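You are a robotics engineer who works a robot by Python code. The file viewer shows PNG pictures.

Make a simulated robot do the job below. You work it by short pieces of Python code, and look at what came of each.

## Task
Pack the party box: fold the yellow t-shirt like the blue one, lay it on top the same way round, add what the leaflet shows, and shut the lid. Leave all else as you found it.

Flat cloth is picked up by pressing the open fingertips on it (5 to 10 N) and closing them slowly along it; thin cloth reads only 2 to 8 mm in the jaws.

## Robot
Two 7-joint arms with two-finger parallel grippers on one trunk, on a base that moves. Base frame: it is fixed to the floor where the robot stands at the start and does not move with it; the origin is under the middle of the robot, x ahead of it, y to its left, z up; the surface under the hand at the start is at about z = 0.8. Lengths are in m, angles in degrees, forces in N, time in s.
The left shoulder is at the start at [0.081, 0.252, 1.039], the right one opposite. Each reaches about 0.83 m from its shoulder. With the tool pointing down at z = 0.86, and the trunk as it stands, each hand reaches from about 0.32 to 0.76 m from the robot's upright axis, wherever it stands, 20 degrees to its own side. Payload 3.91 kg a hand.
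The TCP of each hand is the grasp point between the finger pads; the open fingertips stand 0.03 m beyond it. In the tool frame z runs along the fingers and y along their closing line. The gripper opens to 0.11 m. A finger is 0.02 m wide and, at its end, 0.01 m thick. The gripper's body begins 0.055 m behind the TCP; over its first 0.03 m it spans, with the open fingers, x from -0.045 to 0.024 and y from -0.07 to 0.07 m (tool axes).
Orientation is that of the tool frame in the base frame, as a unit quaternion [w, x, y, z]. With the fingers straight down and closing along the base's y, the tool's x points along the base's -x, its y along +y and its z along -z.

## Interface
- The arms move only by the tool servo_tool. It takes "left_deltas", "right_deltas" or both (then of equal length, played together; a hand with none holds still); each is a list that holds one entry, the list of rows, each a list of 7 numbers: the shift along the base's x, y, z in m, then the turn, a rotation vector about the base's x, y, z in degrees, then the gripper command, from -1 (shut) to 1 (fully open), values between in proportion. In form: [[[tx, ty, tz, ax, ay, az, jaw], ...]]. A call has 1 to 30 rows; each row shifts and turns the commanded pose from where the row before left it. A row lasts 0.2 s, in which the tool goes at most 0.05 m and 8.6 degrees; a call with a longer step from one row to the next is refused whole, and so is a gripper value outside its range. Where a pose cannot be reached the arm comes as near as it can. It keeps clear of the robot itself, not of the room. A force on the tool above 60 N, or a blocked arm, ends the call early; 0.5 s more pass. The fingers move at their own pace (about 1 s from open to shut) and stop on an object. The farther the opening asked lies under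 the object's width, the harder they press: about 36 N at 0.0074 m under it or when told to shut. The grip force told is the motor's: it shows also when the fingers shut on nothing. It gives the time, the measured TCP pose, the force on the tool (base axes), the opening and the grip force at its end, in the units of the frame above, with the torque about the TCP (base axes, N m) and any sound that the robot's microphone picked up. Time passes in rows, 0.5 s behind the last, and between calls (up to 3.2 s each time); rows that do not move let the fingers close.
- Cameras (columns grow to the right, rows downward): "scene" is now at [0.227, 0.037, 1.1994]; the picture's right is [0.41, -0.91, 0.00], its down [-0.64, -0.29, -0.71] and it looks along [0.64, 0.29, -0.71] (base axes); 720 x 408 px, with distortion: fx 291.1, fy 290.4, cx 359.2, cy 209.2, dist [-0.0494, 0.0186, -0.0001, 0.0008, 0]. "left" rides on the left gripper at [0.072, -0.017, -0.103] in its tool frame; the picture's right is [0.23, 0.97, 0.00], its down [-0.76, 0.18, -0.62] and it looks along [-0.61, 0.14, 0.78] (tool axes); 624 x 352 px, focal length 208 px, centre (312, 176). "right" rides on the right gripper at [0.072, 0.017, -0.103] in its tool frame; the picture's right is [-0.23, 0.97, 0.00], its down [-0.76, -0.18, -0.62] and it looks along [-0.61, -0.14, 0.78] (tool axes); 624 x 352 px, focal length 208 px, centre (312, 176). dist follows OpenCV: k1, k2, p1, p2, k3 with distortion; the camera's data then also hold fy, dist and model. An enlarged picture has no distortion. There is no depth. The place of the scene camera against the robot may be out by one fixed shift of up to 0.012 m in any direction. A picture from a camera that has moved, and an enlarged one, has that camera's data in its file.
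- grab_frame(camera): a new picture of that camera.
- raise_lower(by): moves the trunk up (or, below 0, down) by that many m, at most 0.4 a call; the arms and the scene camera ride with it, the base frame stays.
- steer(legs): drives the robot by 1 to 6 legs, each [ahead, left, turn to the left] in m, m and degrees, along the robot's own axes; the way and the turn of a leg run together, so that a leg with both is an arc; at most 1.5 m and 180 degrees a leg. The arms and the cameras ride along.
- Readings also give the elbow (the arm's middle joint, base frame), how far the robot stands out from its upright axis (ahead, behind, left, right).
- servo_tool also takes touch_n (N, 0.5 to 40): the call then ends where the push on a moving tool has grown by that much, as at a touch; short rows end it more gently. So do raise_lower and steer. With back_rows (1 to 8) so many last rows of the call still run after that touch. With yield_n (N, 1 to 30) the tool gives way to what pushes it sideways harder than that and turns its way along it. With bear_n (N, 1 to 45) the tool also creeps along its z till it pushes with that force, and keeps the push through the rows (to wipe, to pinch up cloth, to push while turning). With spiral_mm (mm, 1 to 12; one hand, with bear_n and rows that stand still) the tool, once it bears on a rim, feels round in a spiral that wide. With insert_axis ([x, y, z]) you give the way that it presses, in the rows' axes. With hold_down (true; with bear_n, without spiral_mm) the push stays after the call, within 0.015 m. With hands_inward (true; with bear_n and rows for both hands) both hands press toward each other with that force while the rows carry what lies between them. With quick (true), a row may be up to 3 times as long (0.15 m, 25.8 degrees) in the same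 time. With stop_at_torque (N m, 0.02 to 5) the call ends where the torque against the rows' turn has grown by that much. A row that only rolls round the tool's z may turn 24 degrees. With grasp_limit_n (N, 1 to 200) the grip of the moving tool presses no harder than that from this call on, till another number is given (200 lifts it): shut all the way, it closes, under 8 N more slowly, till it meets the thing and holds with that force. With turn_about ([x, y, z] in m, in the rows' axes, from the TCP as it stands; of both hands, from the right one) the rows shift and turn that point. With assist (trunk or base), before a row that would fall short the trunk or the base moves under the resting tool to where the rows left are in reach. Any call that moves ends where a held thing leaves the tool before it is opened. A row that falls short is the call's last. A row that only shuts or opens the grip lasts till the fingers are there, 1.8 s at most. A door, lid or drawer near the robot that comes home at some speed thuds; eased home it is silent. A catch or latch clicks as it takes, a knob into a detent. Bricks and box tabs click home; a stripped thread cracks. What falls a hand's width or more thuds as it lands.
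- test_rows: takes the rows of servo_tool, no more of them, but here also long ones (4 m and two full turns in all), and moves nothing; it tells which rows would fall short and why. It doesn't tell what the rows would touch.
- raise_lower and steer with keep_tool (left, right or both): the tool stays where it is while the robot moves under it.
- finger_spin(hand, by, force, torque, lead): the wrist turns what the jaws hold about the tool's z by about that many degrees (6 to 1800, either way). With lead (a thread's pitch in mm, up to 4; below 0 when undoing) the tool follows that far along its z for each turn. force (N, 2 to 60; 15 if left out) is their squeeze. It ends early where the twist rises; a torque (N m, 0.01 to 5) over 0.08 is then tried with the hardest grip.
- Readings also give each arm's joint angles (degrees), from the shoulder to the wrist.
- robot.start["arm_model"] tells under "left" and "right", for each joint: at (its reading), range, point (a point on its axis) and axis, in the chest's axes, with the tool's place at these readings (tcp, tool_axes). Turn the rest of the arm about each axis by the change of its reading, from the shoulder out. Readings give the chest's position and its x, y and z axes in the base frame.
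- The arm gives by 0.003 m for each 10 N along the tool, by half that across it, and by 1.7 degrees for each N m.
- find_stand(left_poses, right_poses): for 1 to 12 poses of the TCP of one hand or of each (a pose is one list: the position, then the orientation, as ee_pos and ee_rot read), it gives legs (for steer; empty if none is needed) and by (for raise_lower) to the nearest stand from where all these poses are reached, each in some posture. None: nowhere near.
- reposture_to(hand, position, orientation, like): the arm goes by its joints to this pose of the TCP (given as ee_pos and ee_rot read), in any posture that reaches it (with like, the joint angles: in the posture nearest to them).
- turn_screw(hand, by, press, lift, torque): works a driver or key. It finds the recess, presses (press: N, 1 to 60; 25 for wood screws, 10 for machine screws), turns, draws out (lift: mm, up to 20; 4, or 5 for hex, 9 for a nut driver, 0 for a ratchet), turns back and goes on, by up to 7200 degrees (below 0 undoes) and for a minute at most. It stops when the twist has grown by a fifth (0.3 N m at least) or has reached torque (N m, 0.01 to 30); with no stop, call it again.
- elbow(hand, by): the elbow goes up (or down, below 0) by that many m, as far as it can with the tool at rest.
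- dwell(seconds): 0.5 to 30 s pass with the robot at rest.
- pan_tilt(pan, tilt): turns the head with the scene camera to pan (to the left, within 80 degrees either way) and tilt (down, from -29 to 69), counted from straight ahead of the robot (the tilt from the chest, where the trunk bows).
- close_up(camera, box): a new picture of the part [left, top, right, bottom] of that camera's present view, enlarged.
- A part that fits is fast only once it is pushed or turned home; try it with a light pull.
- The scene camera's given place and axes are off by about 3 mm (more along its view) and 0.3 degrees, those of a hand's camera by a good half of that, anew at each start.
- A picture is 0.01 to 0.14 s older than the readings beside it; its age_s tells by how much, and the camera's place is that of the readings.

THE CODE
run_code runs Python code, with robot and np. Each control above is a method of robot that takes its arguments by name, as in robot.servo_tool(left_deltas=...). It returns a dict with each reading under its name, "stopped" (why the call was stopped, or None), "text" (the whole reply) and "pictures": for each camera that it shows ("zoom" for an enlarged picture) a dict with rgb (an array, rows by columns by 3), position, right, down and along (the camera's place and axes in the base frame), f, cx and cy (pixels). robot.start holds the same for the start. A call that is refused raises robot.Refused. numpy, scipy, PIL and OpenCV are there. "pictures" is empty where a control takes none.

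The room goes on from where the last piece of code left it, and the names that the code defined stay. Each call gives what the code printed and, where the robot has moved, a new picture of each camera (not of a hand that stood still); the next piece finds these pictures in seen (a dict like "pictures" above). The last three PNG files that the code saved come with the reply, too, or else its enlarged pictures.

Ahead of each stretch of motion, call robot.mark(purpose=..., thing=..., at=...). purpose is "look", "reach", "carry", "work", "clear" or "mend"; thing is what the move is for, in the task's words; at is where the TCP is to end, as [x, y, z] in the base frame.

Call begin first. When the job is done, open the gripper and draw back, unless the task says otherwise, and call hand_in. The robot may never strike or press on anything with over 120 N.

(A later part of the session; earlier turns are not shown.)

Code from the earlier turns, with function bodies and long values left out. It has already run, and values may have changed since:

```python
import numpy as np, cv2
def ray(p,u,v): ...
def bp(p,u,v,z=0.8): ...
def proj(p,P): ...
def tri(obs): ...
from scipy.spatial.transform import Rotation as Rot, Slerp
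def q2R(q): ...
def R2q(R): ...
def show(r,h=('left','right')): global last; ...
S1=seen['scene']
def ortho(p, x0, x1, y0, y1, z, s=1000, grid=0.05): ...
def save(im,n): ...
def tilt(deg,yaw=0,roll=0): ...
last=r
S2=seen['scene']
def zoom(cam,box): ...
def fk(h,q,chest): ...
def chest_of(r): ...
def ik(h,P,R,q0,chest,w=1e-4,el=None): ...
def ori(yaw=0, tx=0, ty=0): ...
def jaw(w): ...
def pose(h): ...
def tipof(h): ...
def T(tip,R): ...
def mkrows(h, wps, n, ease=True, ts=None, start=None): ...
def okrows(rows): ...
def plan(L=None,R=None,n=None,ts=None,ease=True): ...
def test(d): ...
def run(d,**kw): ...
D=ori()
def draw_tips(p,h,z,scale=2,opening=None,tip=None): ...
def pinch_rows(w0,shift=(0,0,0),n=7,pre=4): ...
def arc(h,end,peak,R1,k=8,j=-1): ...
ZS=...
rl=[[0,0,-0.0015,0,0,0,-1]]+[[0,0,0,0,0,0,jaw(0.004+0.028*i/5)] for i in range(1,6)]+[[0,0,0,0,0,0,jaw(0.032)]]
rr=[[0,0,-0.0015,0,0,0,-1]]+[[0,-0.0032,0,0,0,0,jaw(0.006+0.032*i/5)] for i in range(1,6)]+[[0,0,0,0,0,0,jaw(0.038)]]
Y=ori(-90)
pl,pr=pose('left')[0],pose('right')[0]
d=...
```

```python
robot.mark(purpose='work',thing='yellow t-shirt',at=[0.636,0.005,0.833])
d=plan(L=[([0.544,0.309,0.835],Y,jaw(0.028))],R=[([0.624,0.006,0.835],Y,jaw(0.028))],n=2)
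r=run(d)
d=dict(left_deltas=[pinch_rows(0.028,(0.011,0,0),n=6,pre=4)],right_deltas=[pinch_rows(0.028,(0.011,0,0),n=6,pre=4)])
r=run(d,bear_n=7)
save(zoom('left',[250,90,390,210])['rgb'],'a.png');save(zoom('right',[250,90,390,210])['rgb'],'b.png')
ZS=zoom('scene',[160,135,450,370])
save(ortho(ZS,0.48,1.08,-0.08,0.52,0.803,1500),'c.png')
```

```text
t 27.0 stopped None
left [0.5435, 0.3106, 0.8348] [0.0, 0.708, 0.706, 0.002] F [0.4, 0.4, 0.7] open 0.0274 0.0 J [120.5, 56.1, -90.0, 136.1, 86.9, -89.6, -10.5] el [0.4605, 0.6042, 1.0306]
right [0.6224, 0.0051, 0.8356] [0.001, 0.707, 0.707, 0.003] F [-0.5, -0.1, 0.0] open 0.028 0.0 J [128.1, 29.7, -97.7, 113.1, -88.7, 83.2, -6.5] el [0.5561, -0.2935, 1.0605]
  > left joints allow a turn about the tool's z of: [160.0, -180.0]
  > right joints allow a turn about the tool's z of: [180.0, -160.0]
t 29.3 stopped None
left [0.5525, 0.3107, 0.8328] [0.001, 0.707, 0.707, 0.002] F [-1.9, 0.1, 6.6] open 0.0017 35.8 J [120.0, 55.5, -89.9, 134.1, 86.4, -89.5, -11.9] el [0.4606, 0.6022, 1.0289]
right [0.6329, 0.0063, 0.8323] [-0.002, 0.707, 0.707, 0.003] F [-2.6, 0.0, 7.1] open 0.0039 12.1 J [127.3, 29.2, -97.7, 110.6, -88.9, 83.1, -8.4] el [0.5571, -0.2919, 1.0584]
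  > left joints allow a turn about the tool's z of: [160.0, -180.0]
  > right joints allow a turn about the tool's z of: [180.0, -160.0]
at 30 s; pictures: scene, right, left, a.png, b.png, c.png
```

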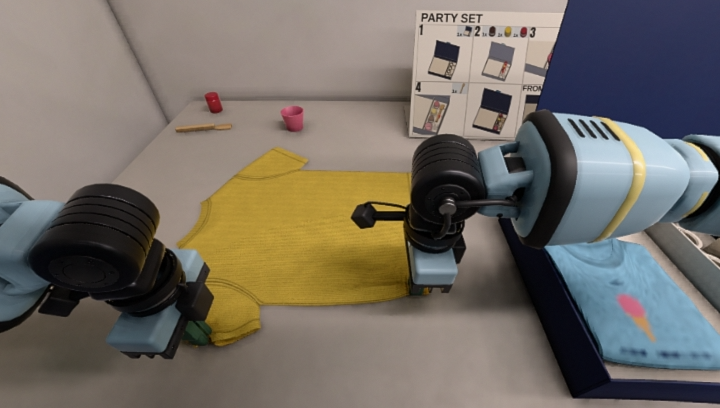

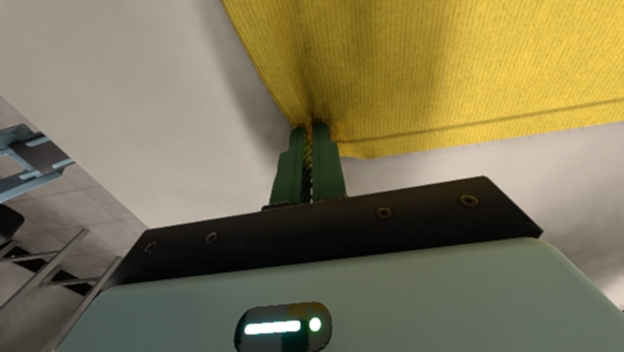

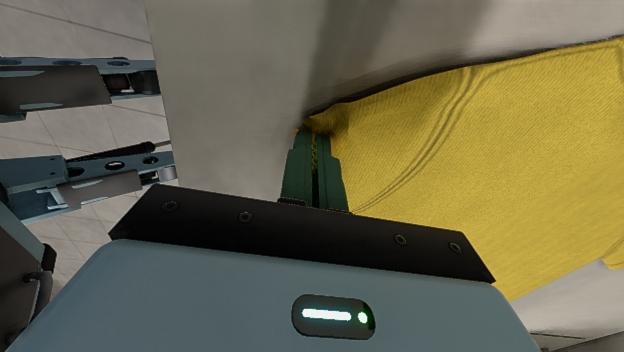

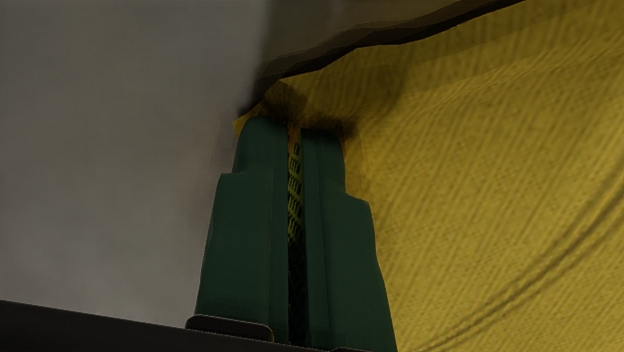

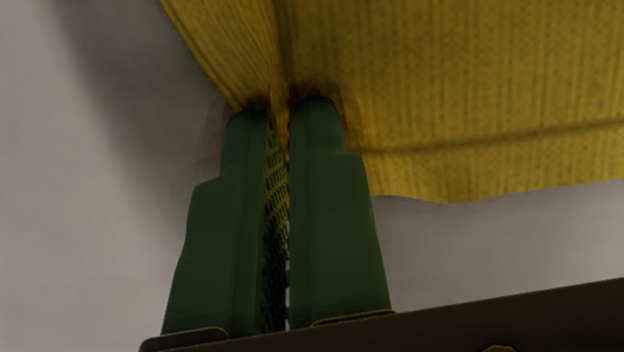

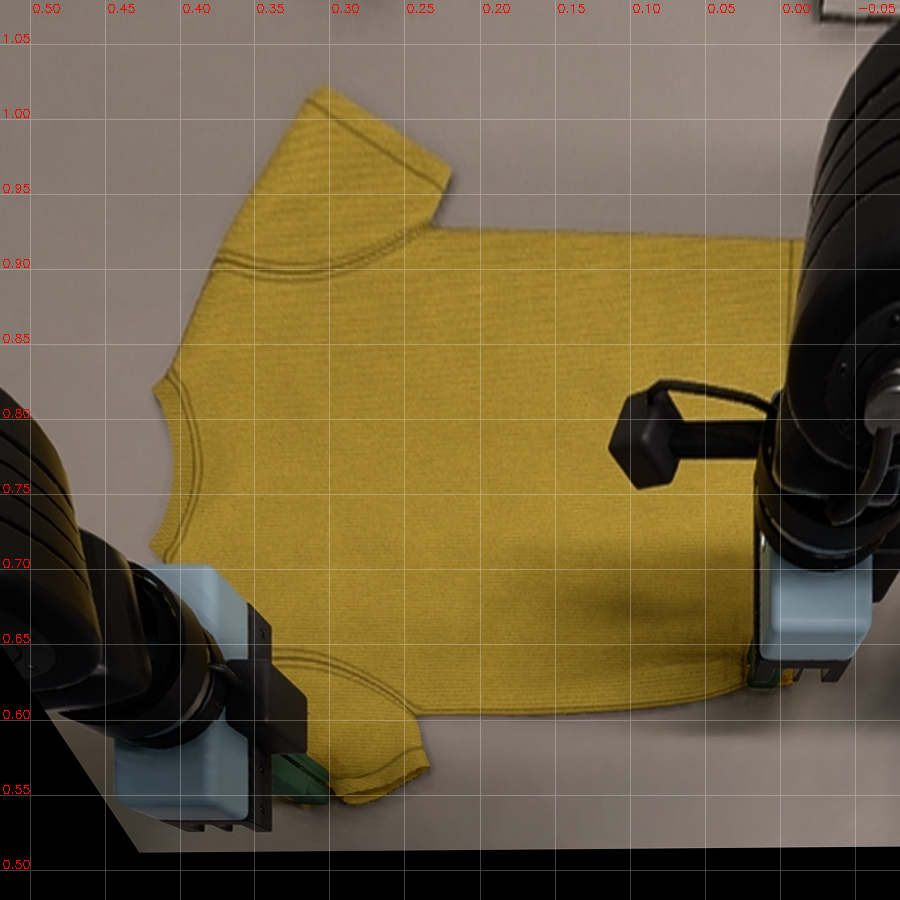

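```python
robot.mark(purpose='work',thing='yellow t-shirt',at=[0.705,0.005,0.84])
WL=arc('left',[0.785,0.308,0.815],0.07,ori(-90,0,-24));WR=arc('right',[0.690,0.005,0.815],0.022,ori(-90,0,-35))
d=plan(L=WL,R=WR,n=20,ts=np.arange(1,9)/8)
test(d)
d=plan(L=WL[:4],R=WR[:4],n=9,ts=np.arange(1,5)/4)
r=run(d)
ZS=zoom('scene',[160,135,450,330]);save(ZS['rgb'],'c.png')
```

```text
20 rows: every row is in reach
t 31.7 stopped None
left [0.6756, 0.3088, 0.9058] [-0.074, 0.704, 0.702, -0.073] F [-1.0, -0.2, 0.2] open 0.0017 36.0 J [127.0, 41.0, -85.6, 96.7, 103.4, -102.8, -32.9] el [0.518, 0.5438, 1.0582]
right [0.6709, 0.0045, 0.8564] [-0.107, 0.699, 0.699, -0.108] F [0.0, -0.4, 0.0] open 0.0035 11.9 J [126.2, 23.5, -93.8, 88.2, -71.7, 94.5, -24.7] el [0.5718, -0.2636, 1.0497]
  > left joints allow a turn about the tool's z of: [140.0, -210.0]
  > right joints allow a turn about the tool's z of: [220.0, -150.0]
at 32 s; pictures: scene, right, left, c.png
```

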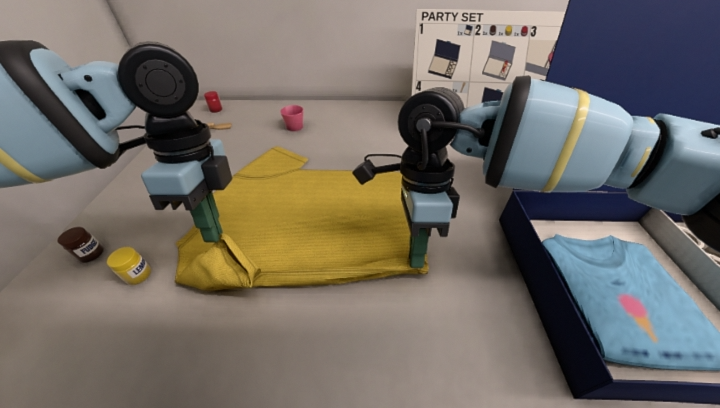

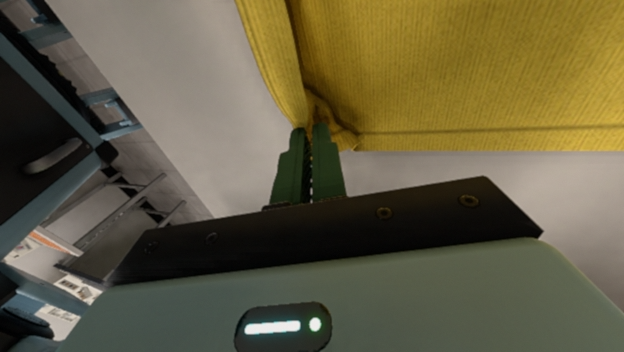

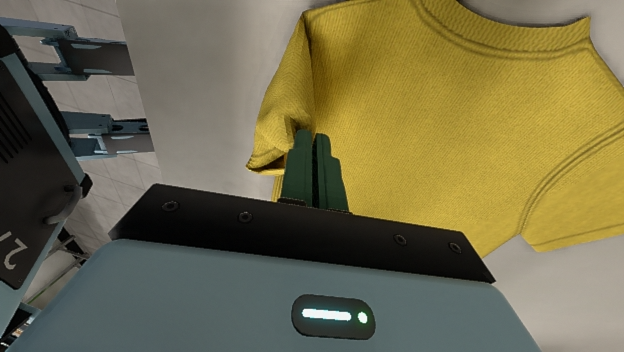

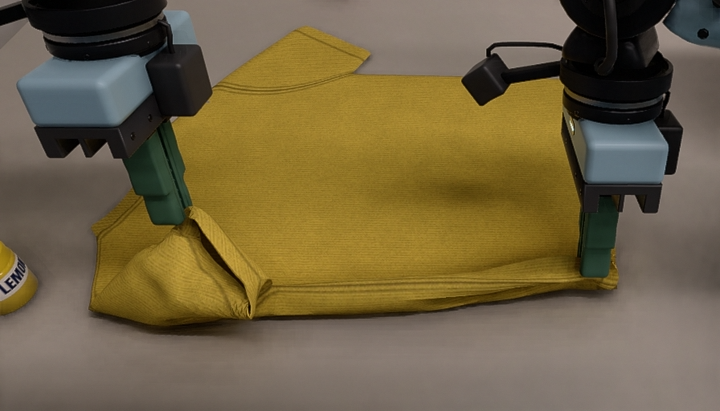

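```python
d=plan(L=WL[4:],R=WR[4:],n=10,ts=np.arange(1,5)/4)
r=run(d)
ZS=zoom('scene',[160,135,450,300])
save(ZS['rgb'],'a.png')
save(ortho(ZS,0.58,1.08,-0.08,0.52,0.803,1500),'b.png')
save(zoom('right',[200,20,440,190])['rgb'],'c.png')
print(tipof('left'),tipof('right'))
```

```text
t 35.3 stopped None
left [0.7977, 0.3088, 0.8419] [-0.147, 0.691, 0.692, -0.146] F [-0.4, -1.1, -0.7] open 0.0017 36.1 J [122.3, 13.7, -93.9, 36.6, 102.1, -108.6, -66.3] el [0.5788, 0.3969, 1.0308]
right [0.7071, 0.0053, 0.8384] [-0.214, 0.673, 0.675, -0.211] F [-0.4, -0.4, 1.2] open 0.0035 11.5 J [121.9, 12.2, -96.6, 58.5, -61.6, 107.1, -41.0] el [0.5857, -0.1977, 1.0286]
  > left joints allow a turn about the tool's z of: [100.0, -240.0]
  > right joints allow a turn about the tool's z of: [230.0, -130.0]
[0.7855 0.3088 0.8145] [0.6899 0.0054 0.8138]
at 36 s; pictures: scene, right, left, a.png, b.png, c.png
```

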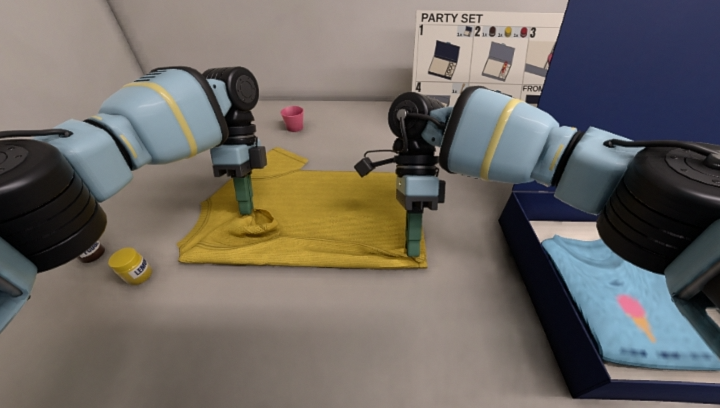

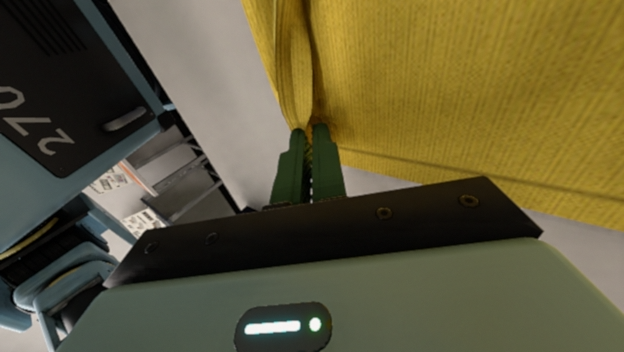

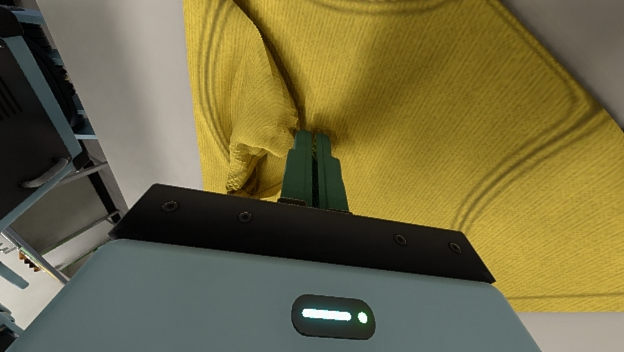

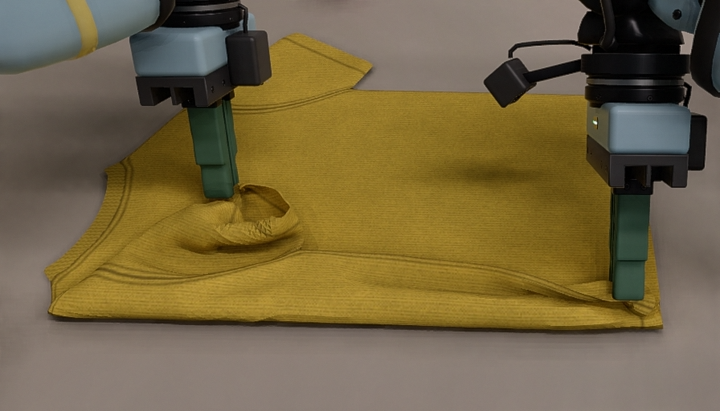

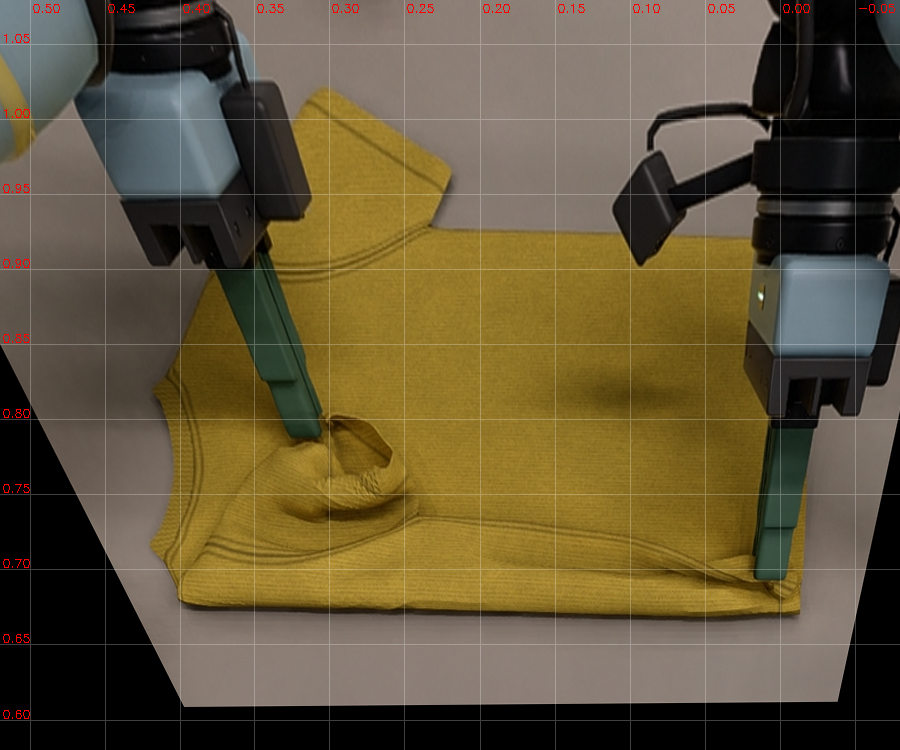

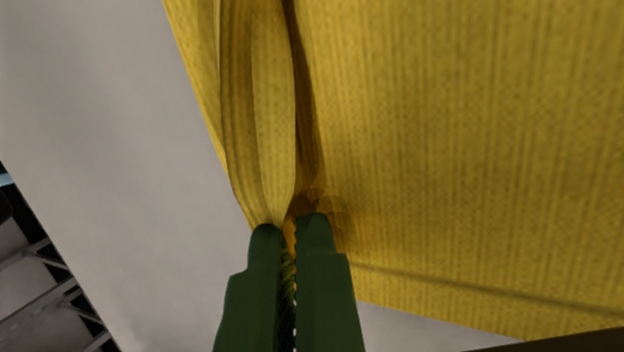

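```python
robot.mark(purpose='clear',thing='yellow t-shirt',at=[0.75,0.005,0.87])
j=jaw(0.016)
rl=[[0.002,0,0.001,0,0,0,j],[0.002,0,0.002,0,0,0,j],[0.002,0,0,0,0,0,j],[0.006,0,0,0,-1,0,j],[0.008,0,0.001,0,-2,0,j],[0.008,0,0.002,0,-3,0,j],[0.006,0,0.008,0,-4,0,j],[0.002,0,0.012,0,-4,0,j],[0,0,0.012,0,-4,0,j]]
rr=[[0.001,0,0.002,0,0,0,j],[0.001,0,0.002,0,0,0,j],[0.002,0,0,0,0,0,j],[0.008,0,0,0,-1,0,j],[0.012,0,0.001,0,-2,0,j],[0.012,0,0.001,0,-3,0,j],[0.010,0,0.005,0,-4,0,j],[0.004,0,0.012,0,-4,0,j],[0,0,0.012,0,-4,0,j]]
d=dict(left_deltas=[rl],right_deltas=[rr])
if test(d): r=run(d)
ZS=zoom('scene',[160,135,450,300])
save(ZS['rgb'],'a.png')
save(ortho(ZS,0.58,1.08,-0.08,0.52,0.803,1500),'b.png')
```

```text
9 rows: every row is in reach
t 37.9 stopped None
left [0.8335, 0.3087, 0.8809] [-0.038, 0.706, 0.707, -0.036] F [-0.4, -0.6, 0.1] open 0.0157 0.0 J [128.2, 19.8, -94.8, 49.7, 98.2, -95.8, -60.4] el [0.5717, 0.4335, 1.0654]
right [0.7564, 0.0058, 0.8721] [-0.103, 0.699, 0.7, -0.104] F [-0.1, -0.1, -0.6] open 0.0162 0.1 J [128.3, 13.0, -96.4, 60.8, -70.8, 98.9, -41.5] el [0.5838, -0.1999, 1.0665]
  > left joints allow a turn about the tool's z of: [110.0, -230.0]
  > right joints allow a turn about the tool's z of: [230.0, -130.0]
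at 38 s; pictures: scene, right, left, a.png, b.png
```

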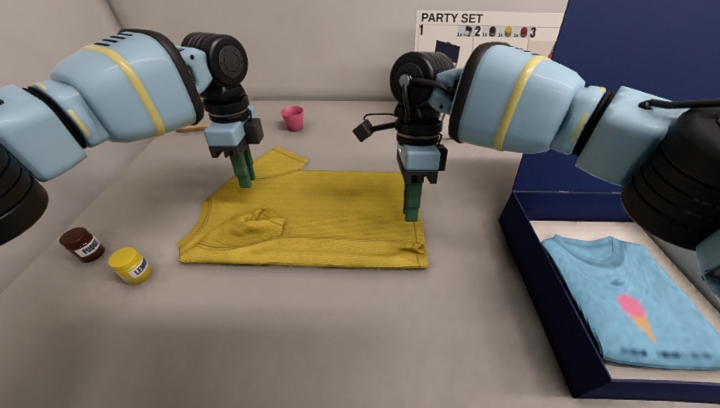

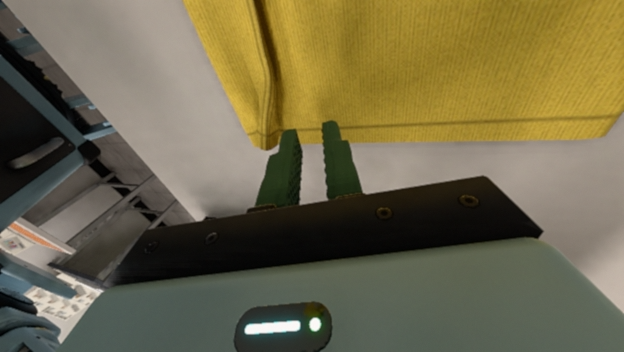

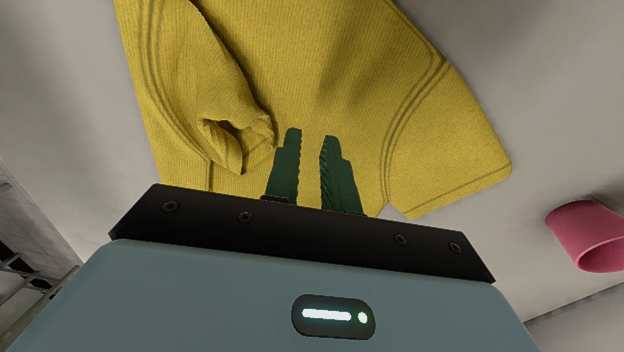

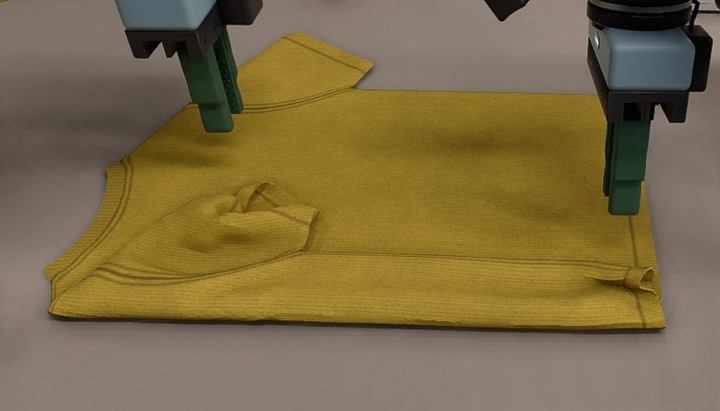

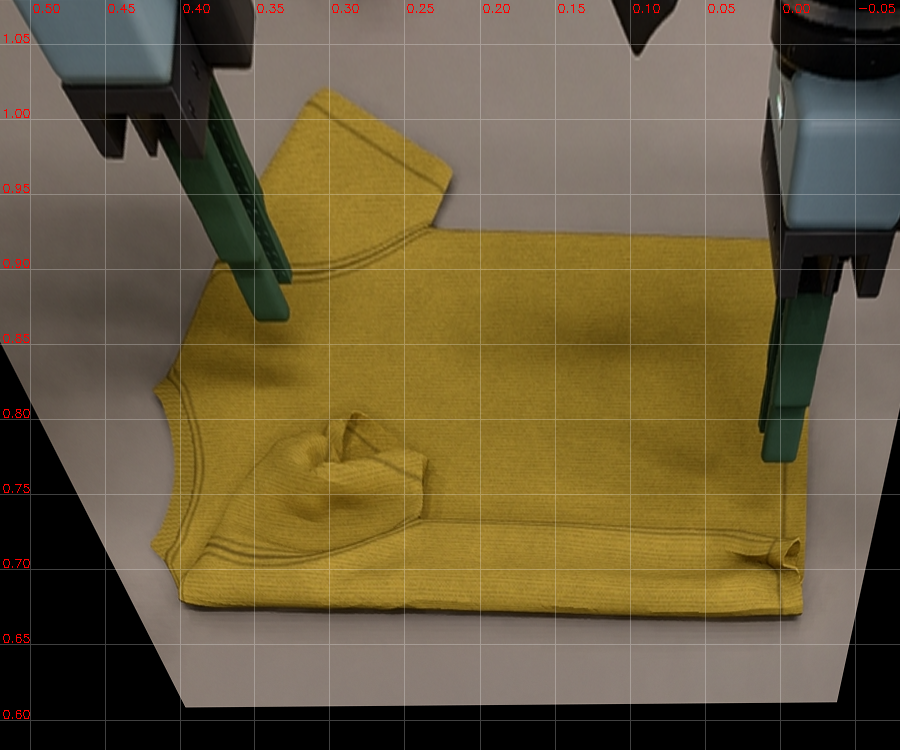

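```python
def bpy(p,u,v,y):
    o,d=ray(p,u,v); return o+d*(y-o[1])/d[1]
print('lid top-left',bpy(S1,349,22,-0.169),'edge',bpy(S2,568,0,-0.169),bpy(S2,513,191,-0.169),bpy(S2,540,98,-0.169))
# edge as the meet of two view planes
def plane(p,a,b):
    o,d1=ray(p,*a);_,d2=ray(p,*b);n=np.cross(d1,d2);n/=np.linalg.norm(n);return n,n@o
n1,c1=plane(S1,(349,22),(359,172));n2,c2=plane(S2,(568,0),(513,191))
for z in (0.87,1.0,1.17): print(np.linalg.solve(np.array([n1,n2,[0,0,1]]),[c1,c2,z]))
CH0=np.array(robot.start['chest axes']).T
def chest_at(x,y,hd,dz=0):
    Rz=Rot.from_euler('z',hd,degrees=True).as_matrix()
    return np.array([x,y,0])+Rz@np.array([0.0658,0,1.0505+dz]),Rz@CH0
LID0=np.array([0.786,-0.168,0.868]);LID1=np.array([0.84,-0.168,1.17])
def lid_dist(P):
    P=np.atleast_2d(P);u=LID1-LID0;t=np.clip((P-LID0)@u/(u@u),0,1)
    Q=LID0+t[:,None]*u;Q[:,1]=np.clip(P[:,1],-0.57,-0.168);return np.linalg.norm(P-Q,axis=1)
def armpts(pts): 
    return np.vstack([np.linspace(pts[1],pts[3],8),np.linspace(pts[3],pts[5],10)])
for base in ((0.31,0.10,0),(0.31,0.15,0),(0.29,0.13,-10),(0.31,0.12,10)):
    ch=chest_at(*base);print('base',base)
    for el in (1.05,1.12,1.2):
        q,e,a,pp=ik('right',np.array([0.905,0.005,0.835]),Y,np.array(last['right_joint angles']),ch,el=el)
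        print(' R',q.round(0),round(e,4),pp[3],'lid',lid_dist(armpts(pp)).min().round(3))
    q,e,a,pp=ik('left',np.array([1.0,0.30,0.835]),ori(-65),np.array(last['left_joint angles']),ch,el=1.05);print(' L',q.round(0),round(e,4),pp[3])
    for ty in (30,40,50):
        Ro=ori(-65,0,ty);q,e,a,pp=ik('left',T([0.735,0.30,0.82],Ro),Ro,q,ch,el=1.05);print(' Lend',ty,q.round(0),round(e,4),round(a,1),pp[3])
```

```text
lid top-left [ 0.8501 -0.169   1.1589] edge [ 0.8537 -0.169   1.1341] [ 0.783  -0.169   0.8694] [ 0.8223 -0.169   1.0184]
[ 0.7882 -0.1718  0.87  ]
[ 0.8238 -0.1724  1.    ]
[ 0.8704 -0.173   1.17  ]
base (0.31, 0.1, 0)
 R [126.  20. -97.  78. -86.  85. -32.] 0.0 [ 0.7154 -0.2372  1.0511] lid 0.04
 R [ 138.   16. -116.   78.  -71.   72.  -35.] 0.0 [ 0.7119 -0.2207  1.1094] lid 0.052
 R [ 150.    8. -138.   78.  -49.   59.  -43.] 0.0 [ 0.7005 -0.1781  1.1664] lid 0.08
 L [126.  18. -99.  48.  97. -85. -36.] 0.0 [0.7185 0.4247 1.0473]
 Lend 30 [ 127.   53. -100.  144.   57.  -86.   28.] 0.0099 2.3 [0.6145 0.6016 1.0459]
 Lend 40 [ 127.   50. -105.  144.   47.  -87.   34.] 0.029 5.8 [0.628  0.5888 1.0464]
 Lend 50 [ 128.   44. -114.  144.   32.  -93.   44.] 0.0468 7.3 [0.6523 0.5619 1.0452]
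base (0.31, 0.15, 0)
 R [126.  27. -97.  82. -87.  85. -36.] 0.0 [ 0.7024 -0.2265  1.051 ] lid 0.05
 R [ 139.   24. -117.   82.  -72.   72.  -38.] 0.0 [ 0.7006 -0.2104  1.1098] lid 0.062
 R [ 151.   15. -139.   82.  -52.   59.  -46.] 0.0 [ 0.6933 -0.1674  1.1692] lid 0.087
 L [ 126.   11. -100.   44.   98.  -85.  -33.] 0.0 [0.7246 0.4377 1.0467]
 Lend 30 [ 126.   42. -100.  144.   55.  -90.   38.] 0.0003 0.1 [0.6581 0.6045 1.0467]
 Lend 40 [ 127.   38. -105.  144.   46.  -94.   44.] 0.0167 3.4 [0.6735 0.5824 1.0491]
 Lend 50 [ 128.   30. -114.  144.   34. -101.   54.] 0.0295 5.2 [0.6933 0.5471 1.0498]
base (0.29, 0.13, -10)
 R [126.   3. -99.  56. -83.  85. -48.] 0.0 [ 0.6582 -0.1787  1.0506] lid 0.086
 R [ 137.   -1. -120.   56.  -61.   73.  -51.] 0.0 [ 0.6551 -0.1606  1.0988] lid 0.098
 R [ 144.   -7. -141.   56.  -38.   65.  -59.] 0.0 [ 0.6478 -0.1263  1.1344] lid 0.118
 L [126.  31. -99.  58.  96. -85. -29.] 0.0 [0.7356 0.4575 1.0486]
 Lend 30 [127.  59. -99. 144.  61. -89.  32.] 0.0208 5.0 [0.656  0.5952 1.0456]
 Lend 40 [ 127.   54. -105.  144.   51.  -93.   39.] 0.0395 8.5 [0.6743 0.5744 1.0461]
 Lend 50 [ 128.   44. -116.  144.   36. -101.   52.] 0.0554 10.2 [0.7058 0.5282 1.0475]
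base (0.31, 0.12, 10)
 R [127.  40. -97.  93. -88.  85. -27.] 0.0 [ 0.7383 -0.2536  1.0509] lid 0.023
 R [ 141.   36. -118.   93.  -76.   72.  -29.] 0.0 [ 0.7364 -0.239   1.111 ] lid 0.033
 R [ 155.   27. -140.   93.  -59.   58.  -36.] 0.0 [ 0.7279 -0.1974  1.1767] lid 0.059
 L [123. -12. -95.  11.  94. -86. -52.] 0.0079 [0.6789 0.3407 1.0319]
 Lend 30 [126.  37. -98. 137.  56. -85.  28.] 0.0 0.0 [0.5963 0.6054 1.0445]
 Lend 40 [ 127.   36. -105.  142.   41.  -86.   37.] 0.0 0.0 [0.5985 0.6028 1.0482]
 Lend 50 [ 128.   33. -113.  144.   27.  -90.   44.] 0.0077 1.0 [0.61   0.5889 1.0479]
at 38 s; pictures: none, as the robot has not moved
```

```python
def leg_to(x,y,hd):
    # one arc leg that ends at this stand
    x0,y0,h0=last['robot x, y, heading'];dh=hd-h0;a=np.radians(dh)
    d=Rot.from_euler('z',-h0,degrees=True).apply([x-x0,y-y0,0])[:2]
    if abs(a)>1e-3:
        V=np.array([[np.sin(a),-(1-np.cos(a))],[1-np.cos(a),np.sin(a)]])/a; d=np.linalg.solve(V,d)
    return [float(d[0]),float(d[1]),float(dh)]
def where(r): print('base',r['robot x, y, heading'],'out',r['stands out'],'chest',r['chest position'],r['chest axes'][0],r['trunk travel left (down, up)'])
where(last)
robot.mark(purpose='reach',thing='yellow t-shirt',at=[0.905,0.005,0.853])
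r=robot.steer(legs=[leg_to(0.27,0.125,-9)],keep_tool='both');show(r);where(r)
ch=chest_of(last);print('lid',lid_dist(armpts(fk('right',last['right_joint angles'],ch)[2])).min())
```

```text
base [0.1694, 0.0935, 0.6] out [0.739, 0.315, 0.405, 0.37] chest [0.2353, 0.0921, 1.0511] [0.8335, 0.0066, -0.5525] [-0.301, 0.214]
t 40.7 stopped None
left [0.8343, 0.3082, 0.8804] [-0.038, 0.707, 0.705, -0.037] F [0.0, 0.8, 0.3] open 0.0157 0.1 J [130.6, 49.2, -94.4, 97.8, 99.6, -93.8, -32.3] el [0.6627, 0.5494, 1.0666]
right [0.7571, 0.0048, 0.8746] [-0.103, 0.7, 0.699, -0.105] F [0.2, 0.5, 0.5] open 0.0162 0.1 J [130.1, 13.9, -96.3, 82.4, -68.8, 95.1, -31.0] el [0.6265, -0.2413, 1.0732]
base [0.2728, 0.1228, -9.3] out [0.609, 0.316, 0.554, 0.37] chest [0.3348, 0.1134, 1.0491] [0.822, -0.1335, -0.5536] [-0.3, 0.214]
lid 0.11027681961212289
at 41 s; pictures: scene
```

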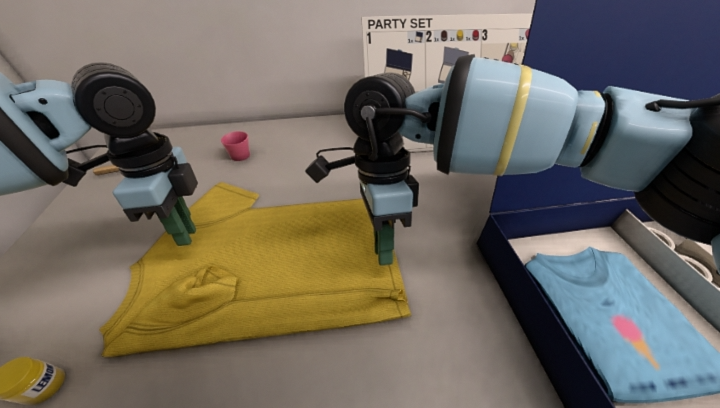

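```python
def simulate(h,rows,el=None,ch=None,verbose=True):
    ch=ch or chest_of(last);P,R=pose(h);q=np.array(last[h+'_joint angles']);el=el or last[h+'_elbow'][2];out=[]
    for x in rows:
        P=P+np.array(x[:3]);R=Rot.from_rotvec(np.radians(x[3:6]))*R
        q,e,a,pp=ik(h,P,R,q,ch,el=el);out.append((lid_dist(armpts(pp)).min(),pp[3][1],e))
    out=np.array(out)
    if verbose: print(h,'min lid',out[:,0].min().round(3),'elbow y max',out[:,1].max().round(3),'err',out[:,2].max().round(4),q.round(0))
    return out
YL=ori(-65)
d=plan(L=[([0.93,0.30,0.875],ori(-75),jaw(0.03)),([0.985,0.296,0.853],YL,jaw(0.036))],R=[([0.85,0.004,0.87],ori(-90,0,-4),jaw(0.024)),([0.899,0.003,0.853],Y,jaw(0.028))],n=9,ts=[0.6,1])
simulate('right',d['right_deltas'][0]);simulate('left',d['left_deltas'][0])
if test(d): r=run(d)
print('lid',lid_dist(armpts(fk('right',last['right_joint angles'],chest_of(last))[2])).min())
save(draw_tips(robot.grab_frame(camera='left')['pictures']['left'],'left',0.802),'a.png');save(draw_tips(robot.grab_frame(camera='right')['pictures']['right'],'right',0.802),'b.png')
```

```text
right min lid 0.098 elbow y max -0.166 err 0.0 [ 131.    1. -105.   50.  -75.   83.  -51.]
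left min lid 0.477 elbow y max 0.547 err 0.0 [ 130.   29. -104.   54.  101.  -85.  -31.]
9 rows: every row is in reach
t 42.9 stopped None
left [0.9853, 0.2962, 0.853] [-0.003, 0.538, 0.843, -0.002] F [0.1, -0.4, -0.5] open 0.0362 0.0 J [125.4, 28.9, -93.9, 53.7, 93.4, -88.8, -31.0] el [0.7167, 0.4424, 1.0521]
right [0.8993, 0.0041, 0.8529] [-0.001, 0.709, 0.705, -0.001] F [0.2, -0.8, -0.6] open 0.0286 0.2 J [127.0, 1.1, -98.0, 50.0, -82.1, 86.5, -50.6] el [0.6436, -0.1676, 1.0586]
  > left joints allow a turn about the tool's z of: [140.0, -200.0]
  > right joints allow a turn about the tool's z of: [220.0, -120.0]
lid 0.09738937136125624
at 43 s; pictures: scene, right, left, a.png, b.png
```

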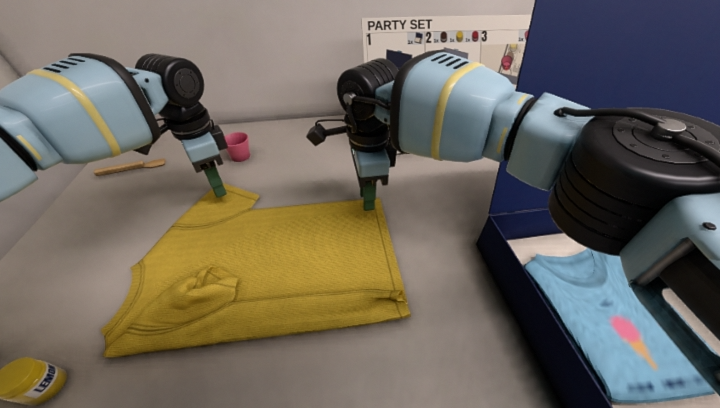

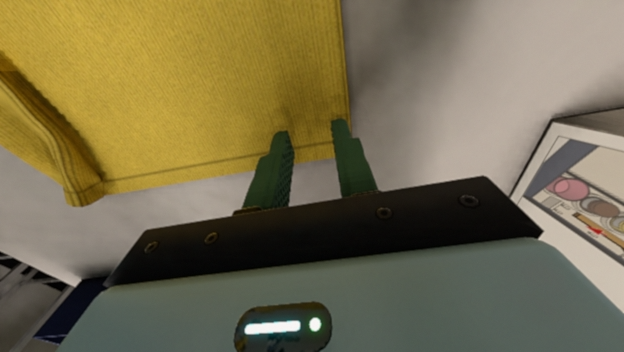

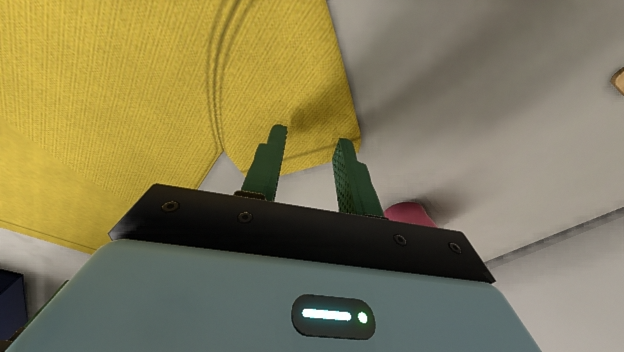

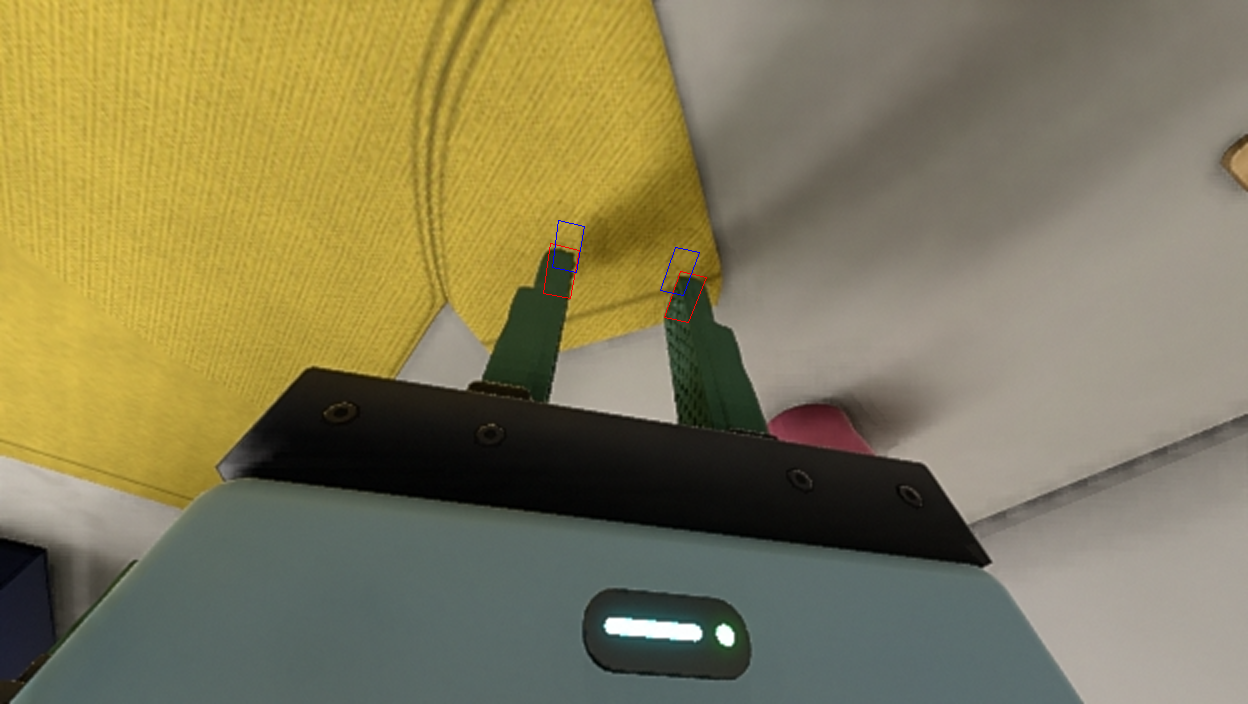

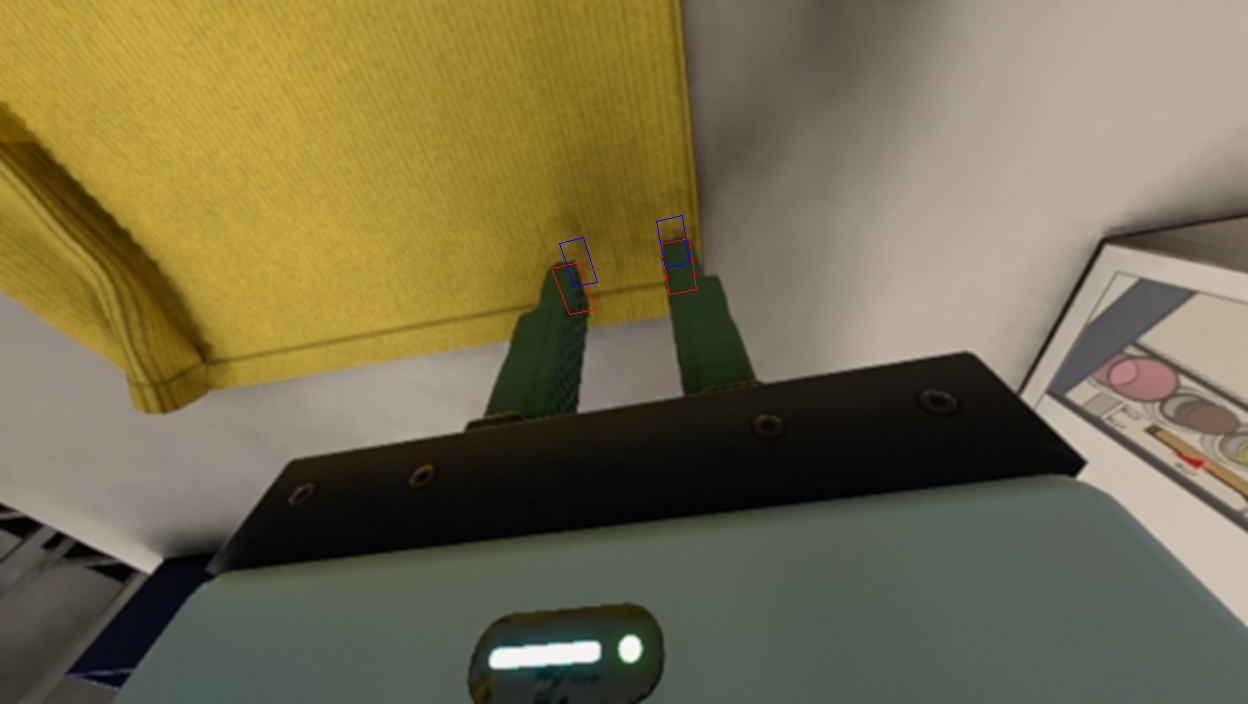

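```python
robot.mark(purpose='work',thing='yellow t-shirt',at=[0.893,0.003,0.833])
d=plan(L=[([0.993,0.301,0.835],YL,jaw(0.036))],R=[([0.904,0.003,0.835],Y,jaw(0.028))],n=2)
r=run(d)
d=dict(left_deltas=[pinch_rows(0.036,(-0.0125,-0.006,0),n=6,pre=4)],right_deltas=[pinch_rows(0.028,(-0.011,0,0),n=6,pre=4)])
r=run(d,bear_n=7)
save(zoom('left',[230,70,410,210])['rgb'],'a.png');save(zoom('right',[230,70,410,210])['rgb'],'b.png')
ZS=zoom('scene',[90,170,430,370])
save(ortho(ZS,0.58,1.08,-0.08,0.52,0.803,1500),'c.png')
```

```text
t 43.8 stopped None
left [0.9924, 0.3004, 0.834] [0.0, 0.538, 0.843, 0.004] F [0.5, -0.7, -0.2] open 0.0362 0.1 J [123.6, 27.8, -94.0, 50.9, 92.1, -87.0, -32.8] el [0.7134, 0.4381, 1.0401]
right [0.9036, 0.0015, 0.833] [0.003, 0.705, 0.709, 0.0] F [0.1, 0.1, 0.1] open 0.0286 0.1 J [125.3, 0.2, -98.6, 48.1, -83.1, 84.8, -52.1] el [0.6436, -0.164, 1.0483]
  > left joints allow a turn about the tool's z of: [140.0, -200.0]
  > right joints allow a turn about the tool's z of: [220.0, -120.0]
t 46.1 stopped None
left [0.9804, 0.2958, 0.8332] [0.007, 0.536, 0.844, 0.003] F [0.9, 0.5, 5.6] open 0.0049 3.4 J [123.1, 30.3, -93.4, 57.1, 91.4, -86.1, -28.9] el [0.7151, 0.4527, 1.0392]
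right [0.892, 0.0024, 0.8327] [0.0, 0.705, 0.709, 0.003] F [1.7, 0.7, 7.1] open 0.0051 7.6 J [125.4, 2.7, -98.6, 53.4, -83.3, 84.0, -49.3] el [0.6414, -0.1772, 1.0466]
  > left joints allow a turn about the tool's z of: [140.0, -200.0]
  > right joints allow a turn about the tool's z of: [220.0, -120.0]
at 46 s; pictures: scene, right, left, a.png, b.png, c.png
```

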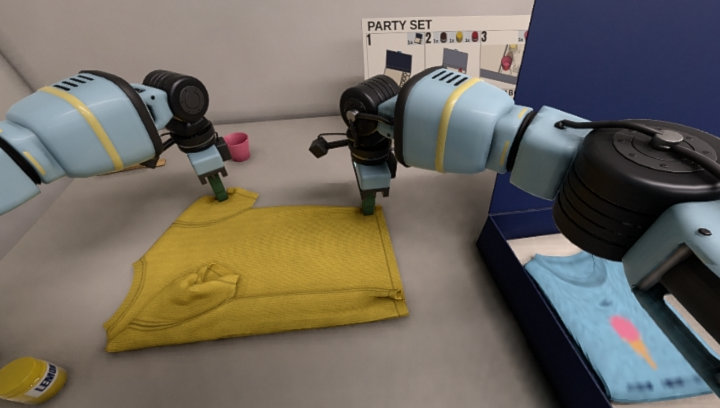

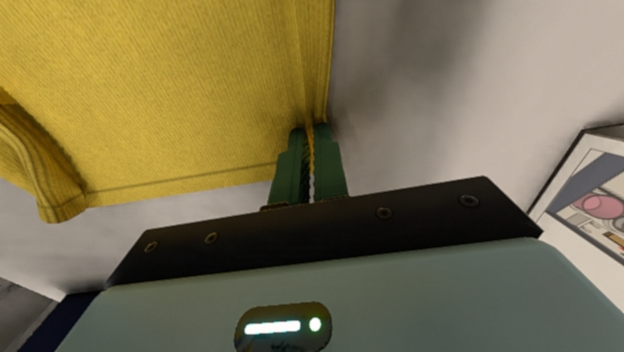

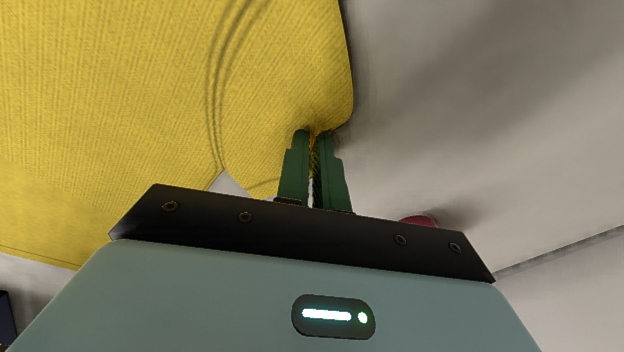

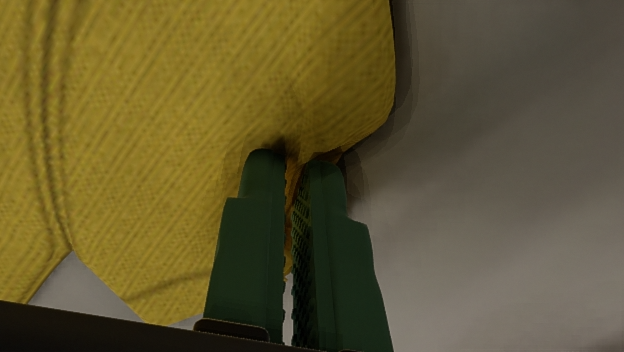

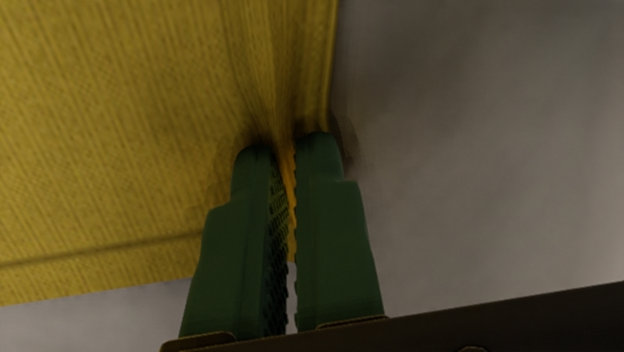

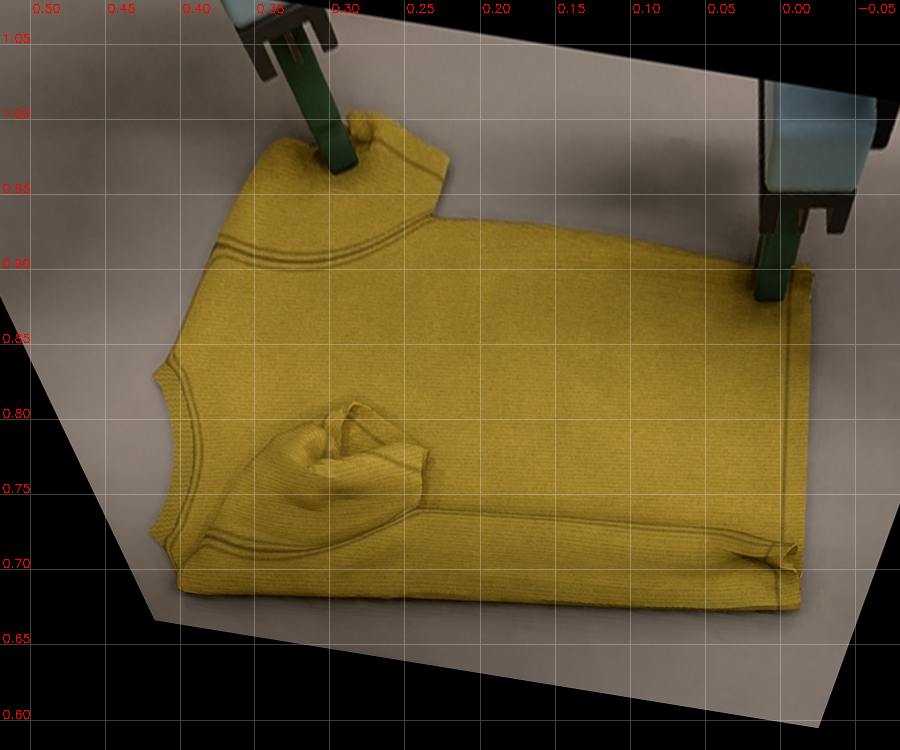

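```python
WL=arc('left',[0.757,0.299,0.826],0.062,ori(-75,0,28));WR=arc('right',[0.823,0.004,0.816],0.022,ori(-90,0,45))
d=plan(L=WL,R=WR,n=20,ts=np.arange(1,9)/8)
simulate('right',d['right_deltas'][0]);simulate('left',d['left_deltas'][0])
if test(d):
    robot.mark(purpose='work',thing='yellow t-shirt',at=[0.743,0.299,0.852])
    r=run(d)
    ZS=zoom('scene',[90,170,430,370]);save(ZS['rgb'],'a.png')
    save(ortho(ZS,0.58,1.08,-0.08,0.52,0.805,1500),'b.png')
```

```text
right min lid 0.093 elbow y max -0.183 err 0.0 [ 126.   23. -105.  116. -141.   76.    6.]
left min lid 0.463 elbow y max 0.605 err 0.0 [123.  62. -95. 141.  58. -87.  15.]
20 rows: every row is in reach
t 50.6 stopped None
left [0.742, 0.2972, 0.8487] [0.183, 0.591, 0.771, 0.148] F [-0.4, -0.6, 0.7] open 0.0033 36.0 J [127.0, 60.6, -98.5, 140.9, 59.2, -86.0, 16.7] el [0.6231, 0.6022, 1.042]
right [0.8047, 0.0034, 0.8343] [0.271, 0.654, 0.654, 0.269] F [-0.3, 0.4, 0.6] open 0.0048 6.9 J [131.0, 21.2, -110.3, 115.7, -138.6, 73.0, 9.7] el [0.6134, -0.2806, 1.0663]
  > left joints allow a turn about the tool's z of: [200.0, -160.0]
  > right joints allow a turn about the tool's z of: [200.0, -220.0]
at 51 s; pictures: scene, right, left, a.png, b.png
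```

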